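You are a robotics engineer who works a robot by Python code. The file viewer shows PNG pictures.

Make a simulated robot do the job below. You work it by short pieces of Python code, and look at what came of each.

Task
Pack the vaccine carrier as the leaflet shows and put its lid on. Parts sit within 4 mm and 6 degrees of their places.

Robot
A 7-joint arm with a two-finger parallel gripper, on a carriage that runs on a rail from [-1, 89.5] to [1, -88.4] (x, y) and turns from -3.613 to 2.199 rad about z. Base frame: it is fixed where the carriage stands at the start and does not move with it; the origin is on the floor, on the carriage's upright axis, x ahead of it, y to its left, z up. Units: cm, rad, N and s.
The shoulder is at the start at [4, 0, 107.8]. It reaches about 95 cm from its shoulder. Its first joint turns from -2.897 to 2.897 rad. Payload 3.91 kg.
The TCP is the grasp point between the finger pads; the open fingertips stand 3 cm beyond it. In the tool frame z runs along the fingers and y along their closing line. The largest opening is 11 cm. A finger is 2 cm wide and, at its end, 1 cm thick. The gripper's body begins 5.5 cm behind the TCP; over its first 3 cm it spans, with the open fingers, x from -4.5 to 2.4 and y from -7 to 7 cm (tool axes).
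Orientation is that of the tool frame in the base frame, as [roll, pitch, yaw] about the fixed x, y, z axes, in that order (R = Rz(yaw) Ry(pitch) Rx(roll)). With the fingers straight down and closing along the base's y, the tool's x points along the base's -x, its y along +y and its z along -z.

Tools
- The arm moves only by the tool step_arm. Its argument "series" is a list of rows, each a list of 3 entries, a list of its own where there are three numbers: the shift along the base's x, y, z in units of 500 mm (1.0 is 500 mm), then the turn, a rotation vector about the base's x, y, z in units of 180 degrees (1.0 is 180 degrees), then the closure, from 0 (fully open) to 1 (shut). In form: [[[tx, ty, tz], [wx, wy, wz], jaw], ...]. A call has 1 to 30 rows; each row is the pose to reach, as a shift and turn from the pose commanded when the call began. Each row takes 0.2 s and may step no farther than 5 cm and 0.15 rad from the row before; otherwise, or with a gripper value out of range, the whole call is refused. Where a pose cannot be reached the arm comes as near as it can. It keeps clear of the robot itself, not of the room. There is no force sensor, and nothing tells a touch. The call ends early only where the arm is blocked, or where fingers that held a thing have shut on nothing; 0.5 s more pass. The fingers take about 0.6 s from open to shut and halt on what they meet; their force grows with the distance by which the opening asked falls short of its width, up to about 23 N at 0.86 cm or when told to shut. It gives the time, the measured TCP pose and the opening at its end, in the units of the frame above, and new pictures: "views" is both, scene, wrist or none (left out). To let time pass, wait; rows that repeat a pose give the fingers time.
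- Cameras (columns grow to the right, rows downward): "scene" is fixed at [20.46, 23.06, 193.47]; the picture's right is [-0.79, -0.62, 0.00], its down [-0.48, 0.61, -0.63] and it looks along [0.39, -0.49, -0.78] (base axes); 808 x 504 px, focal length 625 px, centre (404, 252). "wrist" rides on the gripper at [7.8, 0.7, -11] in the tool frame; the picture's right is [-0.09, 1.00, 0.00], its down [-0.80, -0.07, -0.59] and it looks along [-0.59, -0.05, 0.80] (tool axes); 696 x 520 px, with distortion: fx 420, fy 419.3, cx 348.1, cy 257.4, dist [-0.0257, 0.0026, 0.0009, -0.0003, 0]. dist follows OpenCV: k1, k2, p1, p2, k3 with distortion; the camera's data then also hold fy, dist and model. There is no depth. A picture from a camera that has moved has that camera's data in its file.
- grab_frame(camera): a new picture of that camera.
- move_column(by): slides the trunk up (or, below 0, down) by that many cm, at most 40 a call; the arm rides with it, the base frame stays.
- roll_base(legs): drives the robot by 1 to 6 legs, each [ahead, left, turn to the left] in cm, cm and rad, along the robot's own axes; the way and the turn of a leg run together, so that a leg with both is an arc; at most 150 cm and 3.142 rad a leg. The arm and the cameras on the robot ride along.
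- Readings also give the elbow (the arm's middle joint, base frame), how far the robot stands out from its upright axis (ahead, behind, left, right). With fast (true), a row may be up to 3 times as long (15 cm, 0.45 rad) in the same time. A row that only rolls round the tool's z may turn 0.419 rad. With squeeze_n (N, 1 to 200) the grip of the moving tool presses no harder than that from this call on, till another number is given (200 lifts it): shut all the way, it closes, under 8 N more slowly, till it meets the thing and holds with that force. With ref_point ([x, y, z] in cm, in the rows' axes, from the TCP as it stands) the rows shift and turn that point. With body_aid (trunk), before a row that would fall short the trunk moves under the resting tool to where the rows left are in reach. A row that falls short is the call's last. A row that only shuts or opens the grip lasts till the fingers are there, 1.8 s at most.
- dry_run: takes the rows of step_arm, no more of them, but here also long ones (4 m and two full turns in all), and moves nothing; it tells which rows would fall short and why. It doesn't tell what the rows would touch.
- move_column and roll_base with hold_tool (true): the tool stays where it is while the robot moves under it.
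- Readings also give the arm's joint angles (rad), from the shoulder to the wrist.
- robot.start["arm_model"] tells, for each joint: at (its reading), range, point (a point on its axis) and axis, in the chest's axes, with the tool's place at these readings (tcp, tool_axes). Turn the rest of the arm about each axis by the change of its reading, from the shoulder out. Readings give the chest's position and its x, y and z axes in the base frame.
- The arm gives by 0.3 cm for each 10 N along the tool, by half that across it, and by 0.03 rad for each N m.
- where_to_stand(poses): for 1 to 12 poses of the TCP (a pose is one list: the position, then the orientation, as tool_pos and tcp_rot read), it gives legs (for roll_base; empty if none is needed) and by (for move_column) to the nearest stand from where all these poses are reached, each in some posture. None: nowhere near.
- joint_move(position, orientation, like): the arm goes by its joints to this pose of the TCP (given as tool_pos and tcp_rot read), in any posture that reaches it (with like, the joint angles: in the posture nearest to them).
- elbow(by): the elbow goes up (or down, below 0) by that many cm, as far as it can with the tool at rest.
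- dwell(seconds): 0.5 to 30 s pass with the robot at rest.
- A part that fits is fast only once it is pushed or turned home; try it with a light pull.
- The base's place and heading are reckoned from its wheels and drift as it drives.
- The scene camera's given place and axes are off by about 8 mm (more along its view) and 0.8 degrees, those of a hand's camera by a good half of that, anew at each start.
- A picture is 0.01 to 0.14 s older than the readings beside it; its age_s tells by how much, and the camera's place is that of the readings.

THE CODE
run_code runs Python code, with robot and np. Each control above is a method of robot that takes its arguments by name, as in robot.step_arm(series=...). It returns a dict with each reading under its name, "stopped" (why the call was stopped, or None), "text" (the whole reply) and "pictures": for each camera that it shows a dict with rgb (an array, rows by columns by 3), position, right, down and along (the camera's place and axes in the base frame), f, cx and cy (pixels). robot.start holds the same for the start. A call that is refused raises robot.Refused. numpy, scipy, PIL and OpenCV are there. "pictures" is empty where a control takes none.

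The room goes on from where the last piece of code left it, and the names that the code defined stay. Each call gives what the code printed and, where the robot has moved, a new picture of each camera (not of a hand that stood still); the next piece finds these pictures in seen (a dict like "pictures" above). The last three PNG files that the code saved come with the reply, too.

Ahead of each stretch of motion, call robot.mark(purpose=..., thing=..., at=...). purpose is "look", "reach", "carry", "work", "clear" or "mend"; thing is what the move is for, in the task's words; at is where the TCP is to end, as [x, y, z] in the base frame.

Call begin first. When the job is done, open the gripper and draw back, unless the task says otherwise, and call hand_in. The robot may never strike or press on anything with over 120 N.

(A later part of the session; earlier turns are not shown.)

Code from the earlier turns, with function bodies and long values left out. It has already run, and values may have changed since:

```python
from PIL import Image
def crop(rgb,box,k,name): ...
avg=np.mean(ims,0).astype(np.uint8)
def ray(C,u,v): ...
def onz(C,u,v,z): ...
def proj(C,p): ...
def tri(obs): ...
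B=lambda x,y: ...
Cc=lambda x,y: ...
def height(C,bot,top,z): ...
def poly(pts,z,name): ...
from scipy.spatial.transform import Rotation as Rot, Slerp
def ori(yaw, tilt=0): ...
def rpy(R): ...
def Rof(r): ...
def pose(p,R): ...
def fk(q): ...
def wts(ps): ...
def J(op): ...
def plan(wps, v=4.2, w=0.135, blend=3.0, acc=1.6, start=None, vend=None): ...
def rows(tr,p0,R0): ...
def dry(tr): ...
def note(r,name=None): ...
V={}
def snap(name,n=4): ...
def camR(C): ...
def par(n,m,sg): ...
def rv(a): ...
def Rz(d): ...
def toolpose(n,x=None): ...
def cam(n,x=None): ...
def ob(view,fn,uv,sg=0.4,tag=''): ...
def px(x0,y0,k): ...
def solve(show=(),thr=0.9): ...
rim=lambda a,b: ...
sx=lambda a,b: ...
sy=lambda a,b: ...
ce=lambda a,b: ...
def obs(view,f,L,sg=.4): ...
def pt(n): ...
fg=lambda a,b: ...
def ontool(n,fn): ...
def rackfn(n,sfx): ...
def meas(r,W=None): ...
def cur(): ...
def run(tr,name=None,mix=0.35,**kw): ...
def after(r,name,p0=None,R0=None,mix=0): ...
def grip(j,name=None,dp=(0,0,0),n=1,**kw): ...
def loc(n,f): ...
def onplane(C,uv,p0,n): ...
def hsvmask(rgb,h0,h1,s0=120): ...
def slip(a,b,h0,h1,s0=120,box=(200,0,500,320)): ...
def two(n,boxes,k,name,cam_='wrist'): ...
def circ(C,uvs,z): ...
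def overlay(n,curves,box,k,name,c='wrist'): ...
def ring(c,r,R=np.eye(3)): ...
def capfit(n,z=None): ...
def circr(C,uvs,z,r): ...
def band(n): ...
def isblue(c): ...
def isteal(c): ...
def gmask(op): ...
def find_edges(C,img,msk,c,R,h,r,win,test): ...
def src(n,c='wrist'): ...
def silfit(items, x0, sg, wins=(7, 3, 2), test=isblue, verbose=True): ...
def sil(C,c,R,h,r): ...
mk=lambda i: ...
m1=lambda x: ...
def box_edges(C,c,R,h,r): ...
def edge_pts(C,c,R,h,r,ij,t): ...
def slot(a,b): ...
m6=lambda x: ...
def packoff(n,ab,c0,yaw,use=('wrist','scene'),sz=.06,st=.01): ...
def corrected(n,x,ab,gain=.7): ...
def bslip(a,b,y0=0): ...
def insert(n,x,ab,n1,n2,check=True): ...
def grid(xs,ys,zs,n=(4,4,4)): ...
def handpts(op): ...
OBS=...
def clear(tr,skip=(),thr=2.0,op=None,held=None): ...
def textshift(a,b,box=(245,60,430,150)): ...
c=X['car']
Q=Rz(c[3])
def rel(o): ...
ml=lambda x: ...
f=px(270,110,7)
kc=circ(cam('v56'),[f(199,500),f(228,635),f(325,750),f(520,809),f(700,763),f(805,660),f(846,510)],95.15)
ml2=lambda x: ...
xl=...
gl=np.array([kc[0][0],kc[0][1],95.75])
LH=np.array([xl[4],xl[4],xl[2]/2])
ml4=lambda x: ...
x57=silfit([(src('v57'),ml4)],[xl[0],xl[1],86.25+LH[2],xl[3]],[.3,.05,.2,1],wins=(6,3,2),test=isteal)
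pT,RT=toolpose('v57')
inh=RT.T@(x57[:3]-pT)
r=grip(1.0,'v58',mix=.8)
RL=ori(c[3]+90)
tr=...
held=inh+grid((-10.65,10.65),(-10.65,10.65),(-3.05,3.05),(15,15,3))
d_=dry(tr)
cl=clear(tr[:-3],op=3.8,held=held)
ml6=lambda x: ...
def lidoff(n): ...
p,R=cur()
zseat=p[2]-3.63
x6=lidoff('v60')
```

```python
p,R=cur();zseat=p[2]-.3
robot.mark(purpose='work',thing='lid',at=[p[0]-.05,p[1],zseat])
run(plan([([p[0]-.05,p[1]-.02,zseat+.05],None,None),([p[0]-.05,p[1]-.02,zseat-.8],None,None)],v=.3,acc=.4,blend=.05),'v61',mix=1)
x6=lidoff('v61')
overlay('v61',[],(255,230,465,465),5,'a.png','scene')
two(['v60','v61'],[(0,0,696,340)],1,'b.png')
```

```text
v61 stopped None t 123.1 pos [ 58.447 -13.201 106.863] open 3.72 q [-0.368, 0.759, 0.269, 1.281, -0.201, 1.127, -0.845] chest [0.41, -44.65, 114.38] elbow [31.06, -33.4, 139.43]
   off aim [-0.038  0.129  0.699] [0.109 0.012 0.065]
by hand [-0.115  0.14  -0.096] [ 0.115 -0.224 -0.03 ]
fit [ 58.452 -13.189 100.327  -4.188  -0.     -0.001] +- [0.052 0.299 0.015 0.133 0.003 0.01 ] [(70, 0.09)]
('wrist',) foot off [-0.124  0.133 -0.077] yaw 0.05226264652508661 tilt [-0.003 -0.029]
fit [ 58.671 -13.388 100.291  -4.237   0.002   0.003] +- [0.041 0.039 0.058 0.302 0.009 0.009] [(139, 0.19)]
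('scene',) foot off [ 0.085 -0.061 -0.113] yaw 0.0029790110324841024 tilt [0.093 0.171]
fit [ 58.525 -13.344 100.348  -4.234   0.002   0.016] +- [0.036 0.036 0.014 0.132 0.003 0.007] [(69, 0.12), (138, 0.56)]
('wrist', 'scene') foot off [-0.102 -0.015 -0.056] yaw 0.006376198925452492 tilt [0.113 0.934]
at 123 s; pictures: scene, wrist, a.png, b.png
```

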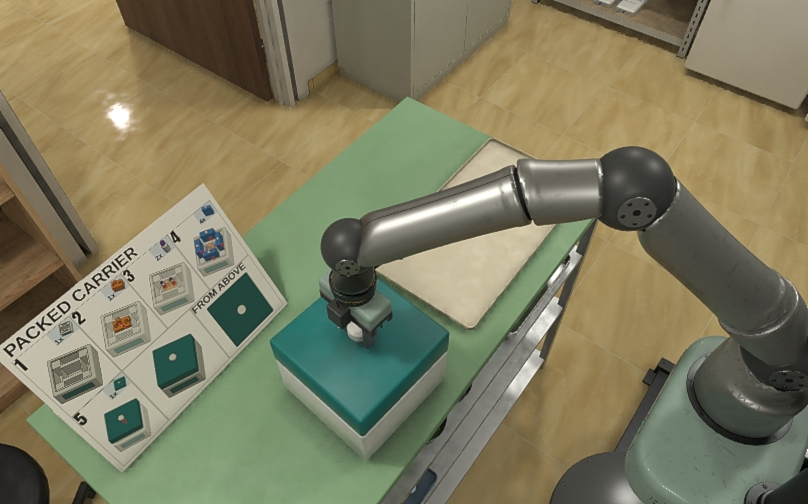

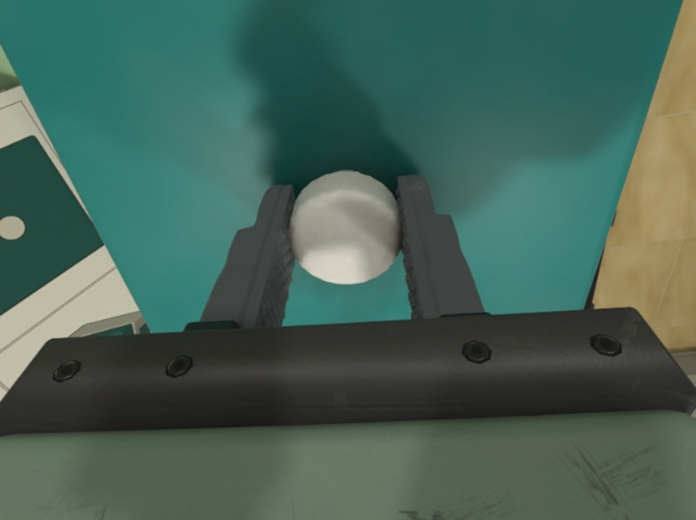

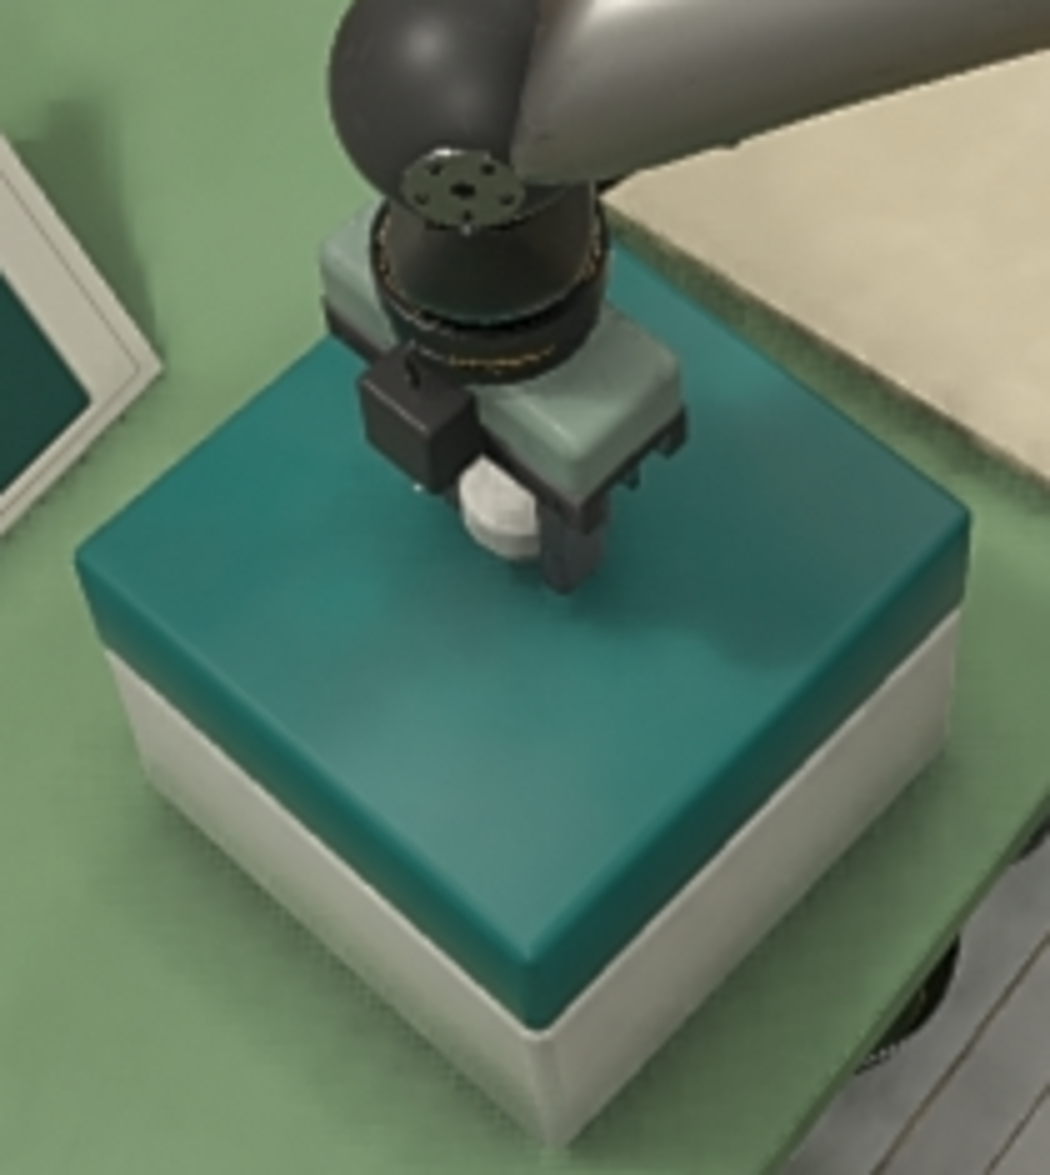

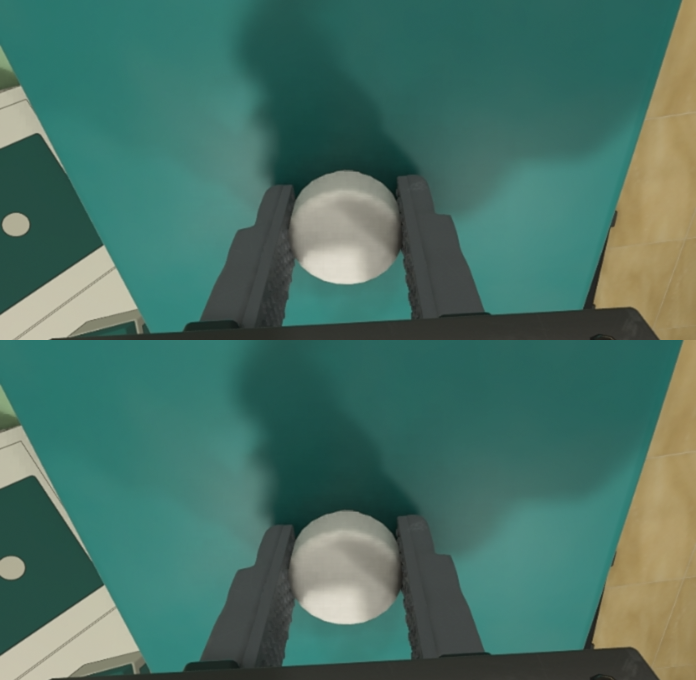

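```python
p,R=cur();zc=106.87
robot.mark(purpose='work',thing='lid',at=[p[0],p[1],zc+.27])
run(plan([([p[0],p[1],zc+.27],None,None)],v=.4,acc=.4),'v62',mix=1)
x6=lidoff('v62')
two(['v60','v61','v62'],[(268,335,308,385),(340,400,380,450),(415,320,455,370)],7,'a.png','scene')
for n in('v60','v61','v62'):
    im=V[n]['wrist']['rgb'][205:250,0:40,0].astype(float);w=np.clip((im-70)/80,0,1);print(n,(w.sum(1)@np.arange(45))/w.sum(),w.sum(1).max())
```

```text
v62 stopped None t 124.3 pos [ 58.515 -13.233 107.088] open 3.72 q [-0.37, 0.752, 0.269, 1.283, -0.204, 1.129, -0.843] chest [0.57, -44.68, 114.36] elbow [31.02, -33.2, 139.88]
   off aim [ 0.03   0.096 -0.052] [-0.058 -0.139  0.088]
by hand [-0.022  0.08   0.129] [-0.052 -0.374 -0.006]
fit [ 58.547 -13.24  100.557  -4.147  -0.002  -0.001] +- [0.052 0.299 0.015 0.132 0.003 0.01 ] [(66, 0.1)]
('wrist',) foot off [-0.028  0.078  0.153] yaw 0.09272516696653721 tilt [-0.088 -0.035]
fit [ 58.725 -13.435 100.517  -4.245   0.001   0.002] +- [0.04  0.039 0.057 0.301 0.009 0.009] [(139, 0.15)]
('scene',) foot off [ 0.142 -0.109  0.113] yaw -0.0050928066567745844 tilt [0.061 0.121]
fit [ 58.619 -13.393 100.577  -4.221   0.      0.016] +- [0.032 0.036 0.014 0.127 0.003 0.007] [(67, 0.16), (138, 0.47)]
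('wrist', 'scene') foot off [-0.006 -0.069  0.173] yaw 0.019360266389571557 tilt [0.029 0.907]
v60 19.15686470294558 27.3375
v61 22.411699523257315 24.875
v62 20.70334832583708 27.387500000000003
at 124 s; pictures: scene, wrist, a.png
```

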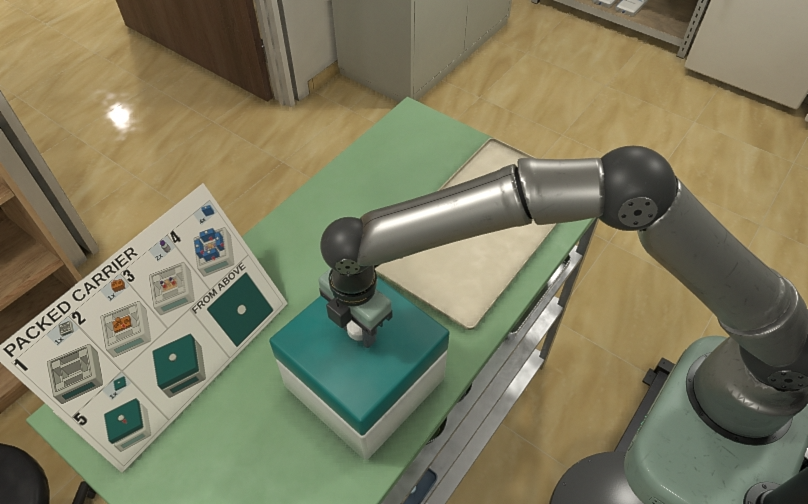

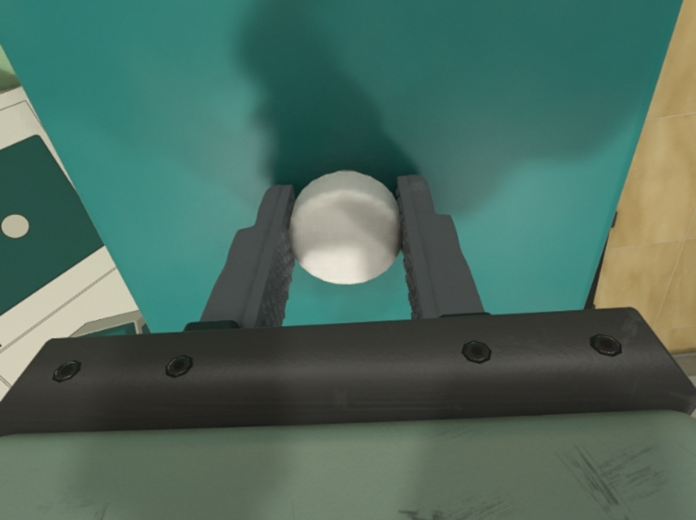

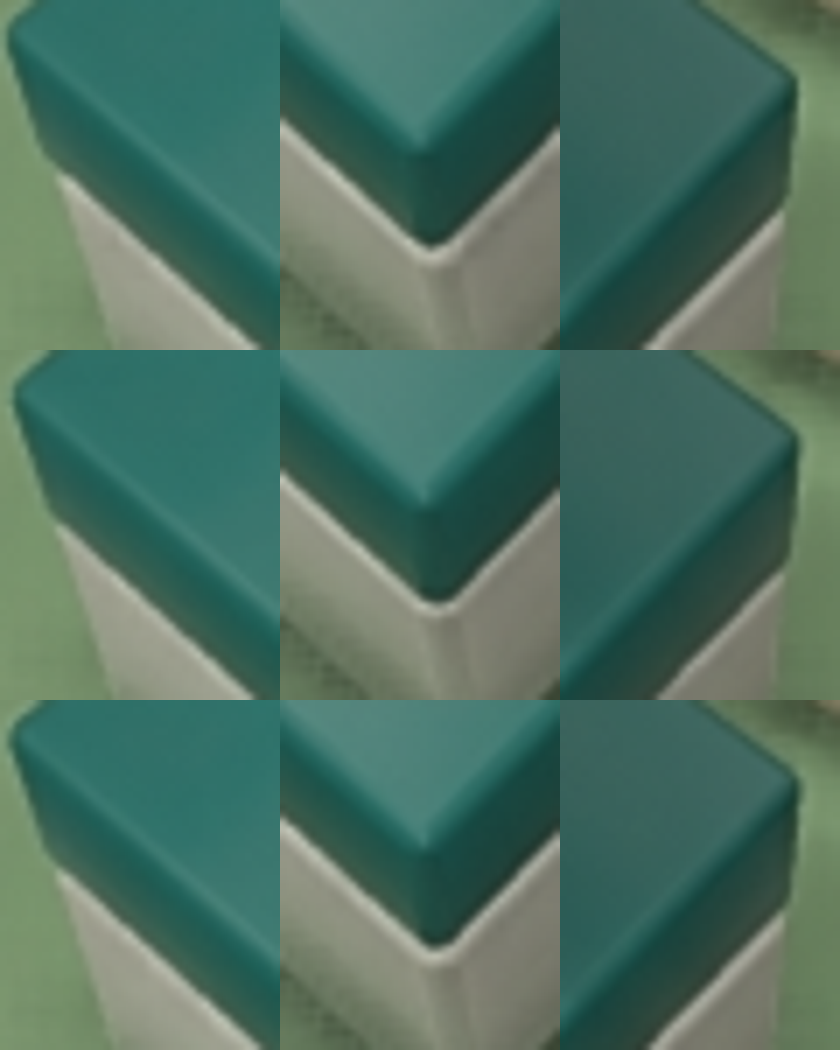

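```python
p,R=cur()
robot.mark(purpose='work',thing='lid',at=[p[0],p[1],zc])
tr=plan([([p[0],p[1],zc+1.3],None,None)],v=.7,acc=.7)
tr+=plan([([p[0],p[1],zc+.3],None,None)],v=.5,acc=.5,start=tr[-1][:2])
run(tr,'v63',mix=1)
if V['v63']['pc'][2]<zc+.45:
    run(plan([([p[0],p[1],zc-1.5],None,None)],v=.35,acc=.4),'v64',mix=1)
    x6=lidoff('v64')
    two(['v61','v64'],[(0,0,696,340)],1,'b.png')
    two(['v61','v64'],[(268,335,308,385),(340,400,380,450),(415,320,455,370)],7,'a.png','scene')
```

```text
v63 stopped None t 126.0 pos [ 58.466 -13.233 107.14 ] open 3.72 q [-0.37, 0.75, 0.269, 1.285, -0.204, 1.129, -0.841] chest [0.57, -44.68, 114.37] elbow [30.87, -33.73, 139.67]
   off aim [-0.018  0.097 -0.03 ] [-0.054 -0.146  0.069]
v64 stopped None t 127.4 pos [ 58.453 -13.257 106.867] open 3.72 q [-0.37, 0.757, 0.269, 1.286, -0.206, 1.115, -0.84] chest [0.27, -44.89, 114.33] elbow [30.96, -33.51, 139.41]
   off aim [-0.031  0.073  1.497] [ 0.252 -0.507 -0.003]
by hand [-0.022  0.108 -0.092] [ 0.259 -0.742 -0.098]
fit [ 58.468 -13.226 100.35   -4.206   0.001  -0.001] +- [0.052 0.299 0.015 0.129 0.003 0.01 ] [(70, 0.11)]
('wrist',) foot off [-0.106  0.1   -0.054] yaw 0.034257812162250545 tilt [ 0.064 -0.054]
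fit [ 58.696 -13.393 100.293  -4.198   0.002   0.003] +- [0.041 0.04  0.058 0.303 0.009 0.009] [(138, 0.17)]
('scene',) foot off [ 0.11  -0.065 -0.111] yaw 0.04230655710760711 tilt [0.088 0.18 ]
fit [ 58.547 -13.343 100.373  -4.255   0.003   0.017] +- [0.035 0.037 0.015 0.126 0.003 0.007] [(68, 0.14), (138, 0.47)]
('wrist', 'scene') foot off [-0.081 -0.011 -0.031] yaw -0.01502647472276486 tilt [0.189 0.948]
at 127 s; pictures: scene, wrist, b.png, a.png
```

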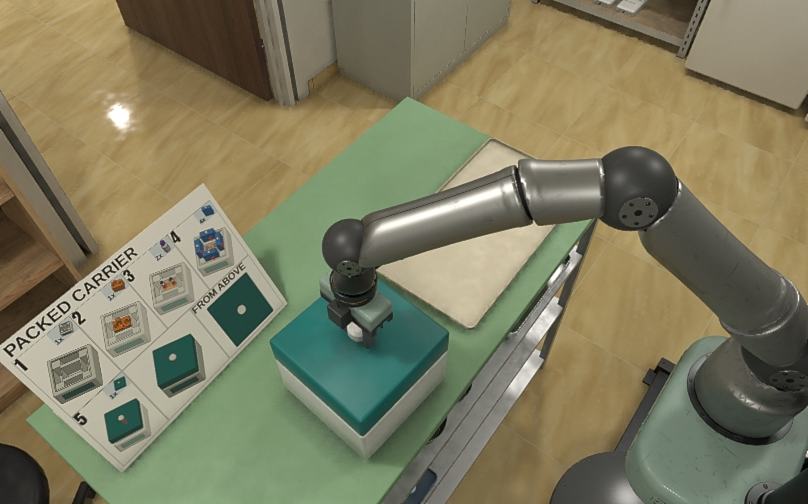

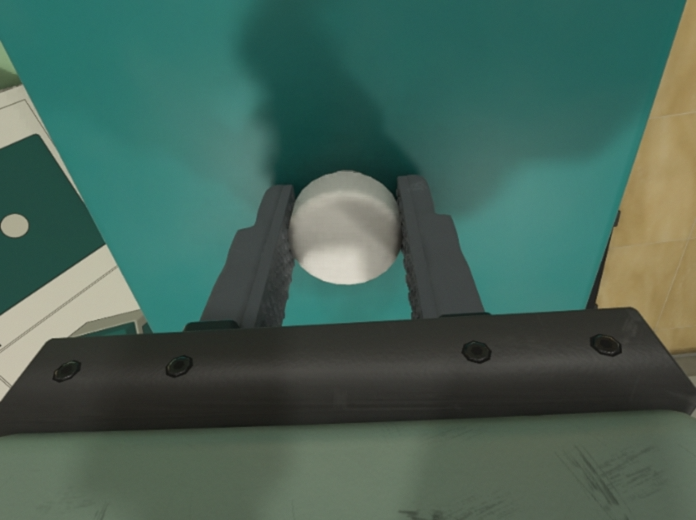

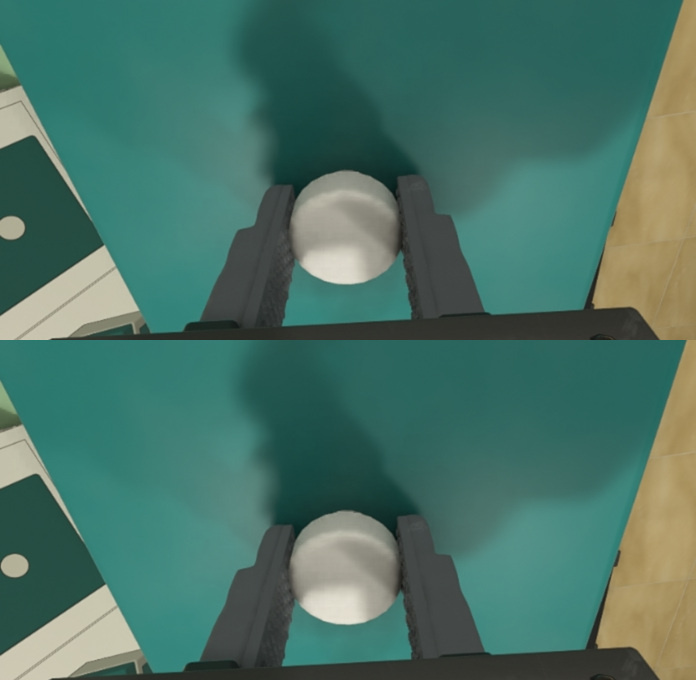

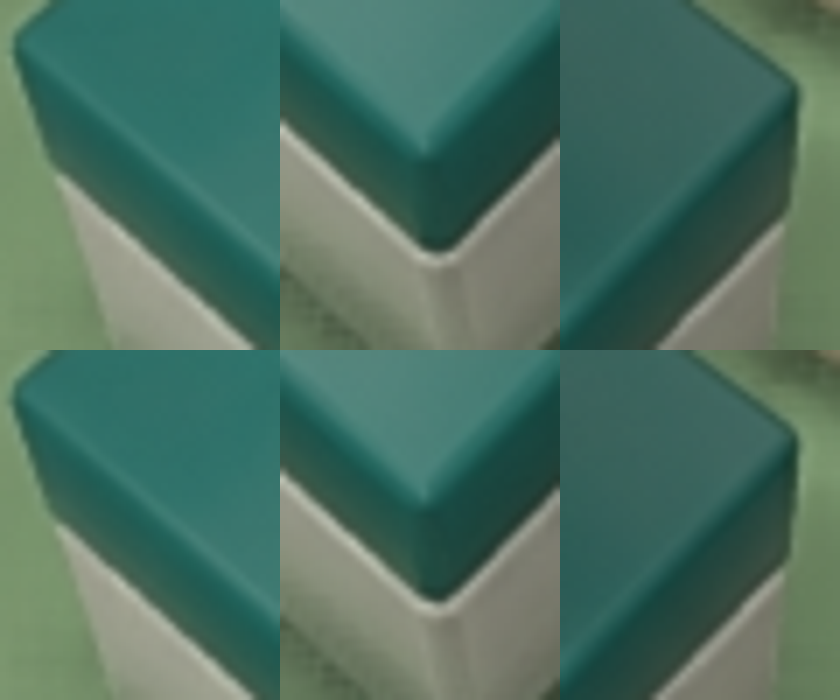

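```python
p,R=cur()
robot.mark(purpose='work',thing='lid',at=[p[0],p[1],zc+.27])
run(plan([([p[0],p[1],zc+.27],None,None)],v=.5,acc=.4),'v65',mix=1)
x6=lidoff('v65')
two(['v64','v65'],[(268,335,308,385),(340,400,380,450),(415,320,455,370)],7,'a.png','scene')
```

```text
v65 stopped None t 128.6 pos [ 58.552 -13.441 107.139] open 3.72 q [-0.367, 0.75, 0.269, 1.288, -0.204, 1.127, -0.843] chest [0.63, -44.72, 114.31] elbow [30.9, -33.74, 139.5]
   off aim [ 0.067 -0.111 -0.001] [-0.051 -0.083  0.002]
by hand [ 0.006 -0.127  0.179] [-0.045 -0.318 -0.092]
fit [ 58.474 -13.439 100.617  -4.24   -0.001  -0.   ] +- [0.052 0.299 0.014 0.131 0.003 0.01 ] [(71, 0.08)]
('wrist',) foot off [-0.102 -0.121  0.212] yaw -0.00030867183004623655 tilt [-0.073 -0.014]
fit [ 58.63  -13.532 100.557  -4.162   0.001   0.004] +- [0.042 0.04  0.058 0.309 0.009 0.009] [(138, 0.22)]
('scene',) foot off [ 0.04  -0.206  0.153] yaw 0.07786895349858369 tilt [0.072 0.243]
fit [ 58.543 -13.497 100.631  -4.273  -0.      0.014] +- [0.031 0.037 0.013 0.127 0.003 0.007] [(68, 0.08), (138, 0.34)]
('wrist', 'scene') foot off [-0.078 -0.174  0.228] yaw -0.032617180752077424 tilt [-0.004  0.823]
at 129 s; pictures: scene, wrist, a.png
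```

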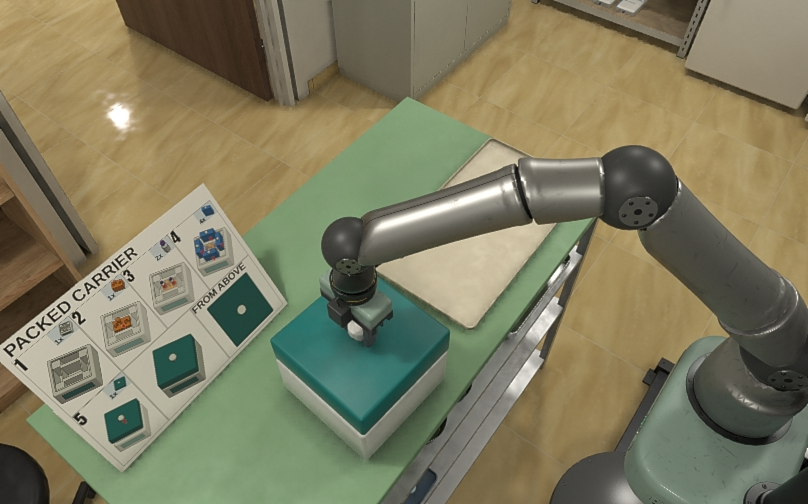

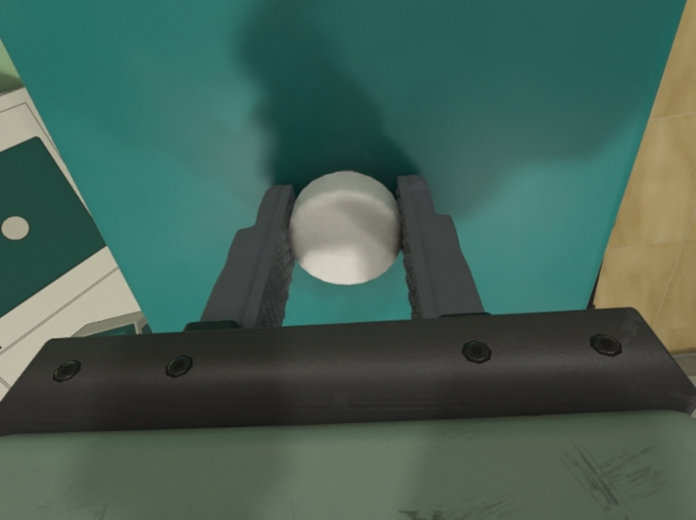

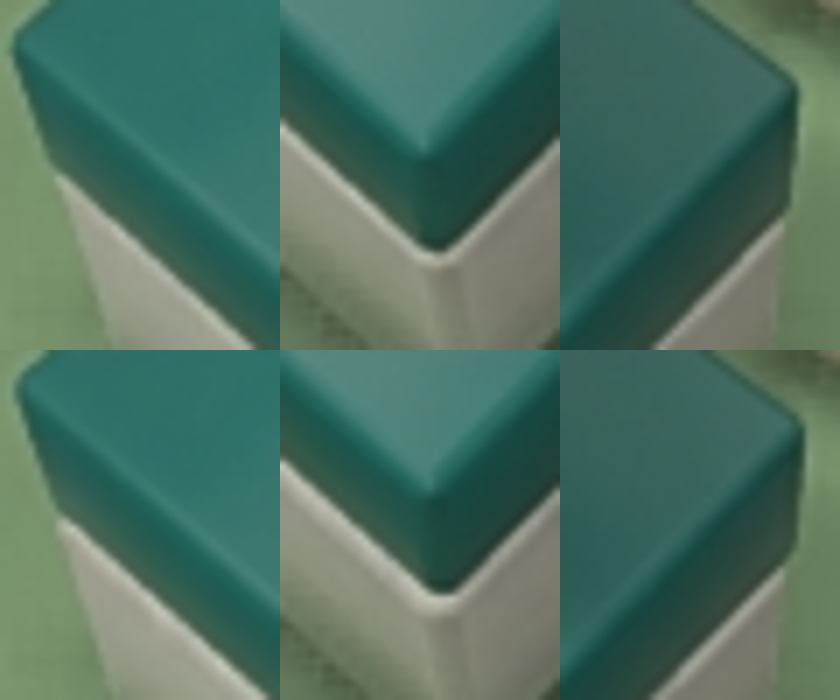

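```python
p,R=cur();q=p+[.04,.12,0]
robot.mark(purpose='carry',thing='lid',at=[q[0],q[1],zc])
run(plan([([q[0],q[1],zc+.18],None,None),([q[0],q[1],zc-.15],None,None)],v=.25,acc=.4,blend=.03),'v66',mix=1)
x6=lidoff('v66')
assert np.linalg.norm(x6[:2]-c[:2])<.25
robot.mark(purpose='clear',thing='lid',at=[50,-26,121])
grip(J(7),'v67',mix=1)
p,R=cur()
run(plan([(p+[0,0,6],None,J(8)),((50,-26,121),None,0.0)],blend=2),'v68')
xf=silfit([(src('v68','scene'),ml6)],[c[0],c[1],100.33,c[3],0,0],[.3,.3,.06,2,.02,.02],wins=(5,2,2),test=isteal);print(xf[:3]-c[:3]-[0,0,LH[2]],xf[3]-c[3])
xf=silfit([(src('v68'),ml6)],[c[0],c[1],100.33,c[3],0,0],[.3,.3,.3,2,.02,.02],wins=(6,2,2),test=isteal);print(xf[:3]-c[:3]-[0,0,LH[2]],xf[3]-c[3])
crop(V['v68']['scene']['rgb'],(255,230,465,465),5,'a.png')
d=np.abs(V['v68']['scene']['rgb'].astype(float)-avg).max(2);Image.fromarray(np.clip(d*4,0,255).astype(np.uint8)).save('c.png')
```

```text
v66 stopped None t 129.5 pos [ 58.516 -13.229 106.837] open 3.72 q [-0.372, 0.752, 0.267, 1.292, -0.209, 1.117, -0.838] chest [0.61, -44.72, 114.33] elbow [31.02, -33.4, 139.57]
   off aim [-0.008 -0.02   0.117] [-0.115 -0.567  0.128]
by hand [ 0.052  0.074 -0.122] [-0.108 -0.803  0.033]
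fit [ 58.529 -13.238 100.324  -4.068  -0.001  -0.001] +- [0.051 0.299 0.015 0.126 0.003 0.01 ] [(70, 0.09)]
('wrist',) foot off [-0.045  0.082 -0.08 ] yaw 0.1717815293880811 tilt [-0.043 -0.052]
fit [ 58.711 -13.349 100.264  -4.101   0.001   0.003] +- [0.041 0.039 0.058 0.303 0.009 0.009] [(138, 0.16)]
('scene',) foot off [ 0.124 -0.022 -0.14 ] yaw 0.13906011076945912 tilt [0.085 0.188]
fit [ 58.607 -13.303 100.346  -4.121   0.001   0.016] +- [0.032 0.036 0.014 0.125 0.003 0.007] [(70, 0.13), (138, 0.39)]
('wrist', 'scene') foot off [-0.018  0.023 -0.058] yaw 0.11902870218135142 tilt [0.063 0.9  ]
v67 stopped None t 130.0 pos [ 58.603 -13.117 106.809] open 7.01 q [-0.368, 0.759, 0.271, 1.281, -0.204, 1.127, -0.843] chest [0.6, -44.73, 114.33] elbow [30.94, -33.08, 139.49]
   off aim [0.078 0.093 0.089] [0.062 0.029 0.154]
v68 stopped None t 132.0 pos [ 49.998 -26.062 121.026] open 10.86 q [-0.148, 0.279, 0.297, 1.639, -0.084, 1.23, -1.037] chest [0.62, -44.73, 114.33] elbow [18.44, -41.64, 150.2]
   off aim [-0.002 -0.062  0.026] [ 0.151 -0.284  0.202]
fit [ 58.675 -13.343 100.305  -4.133   0.008   0.011] +- [0.039 0.04  0.058 0.316 0.012 0.012] [(160, 0.18)]
[ 0.098 -0.021 -0.099] 0.10687374359569546
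fit [ 58.528 -13.218 100.349  -4.101   0.003   0.001] +- [0.029 0.029 0.099 0.178 0.012 0.012] [(145, 0.07)]
[-0.048  0.105 -0.055] 0.13949495789484434
at 132 s; pictures: scene, wrist, a.png, c.png
```

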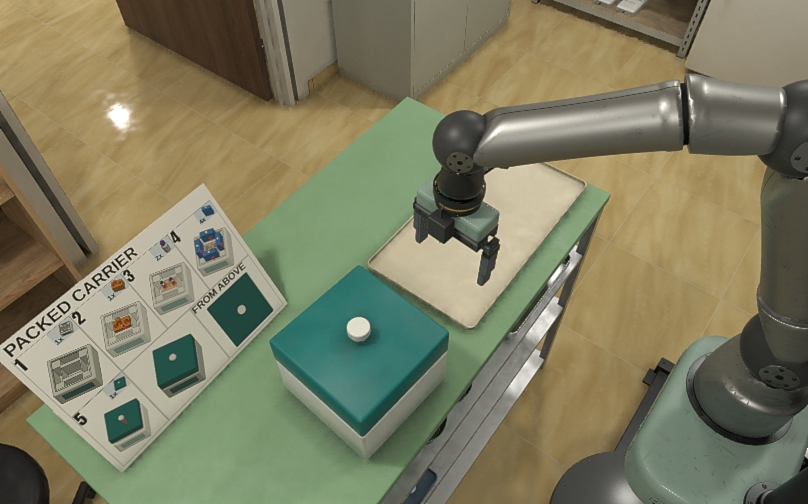

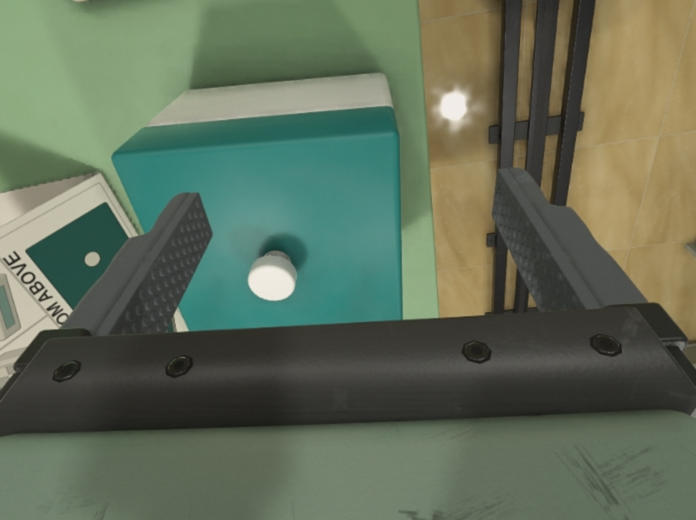

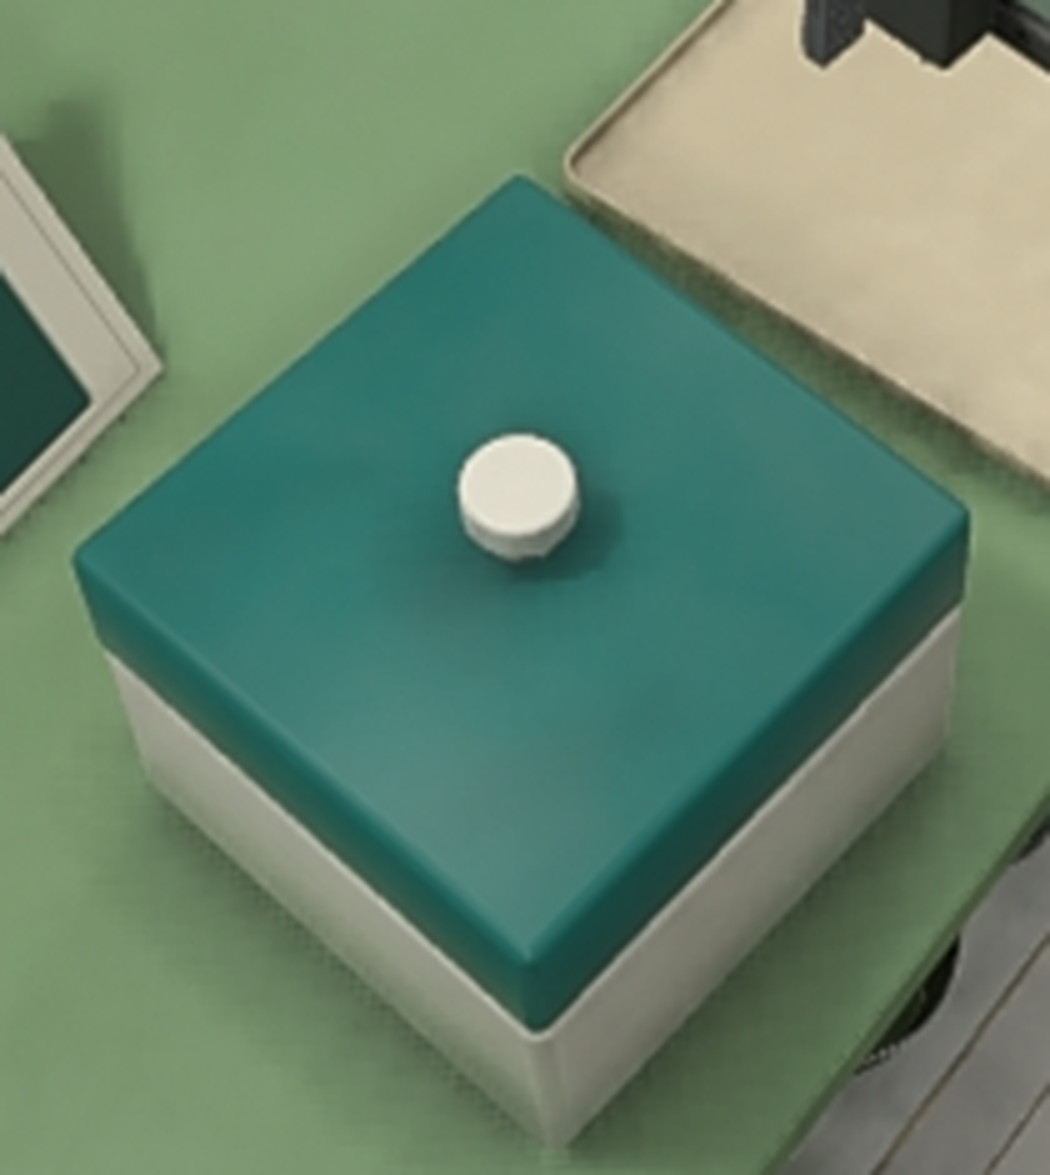

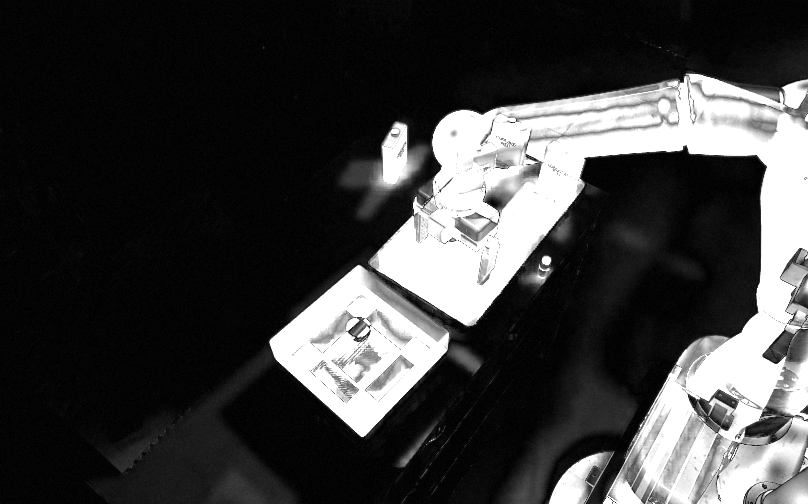

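Request:
hand_in()

```text
Handed in.
```

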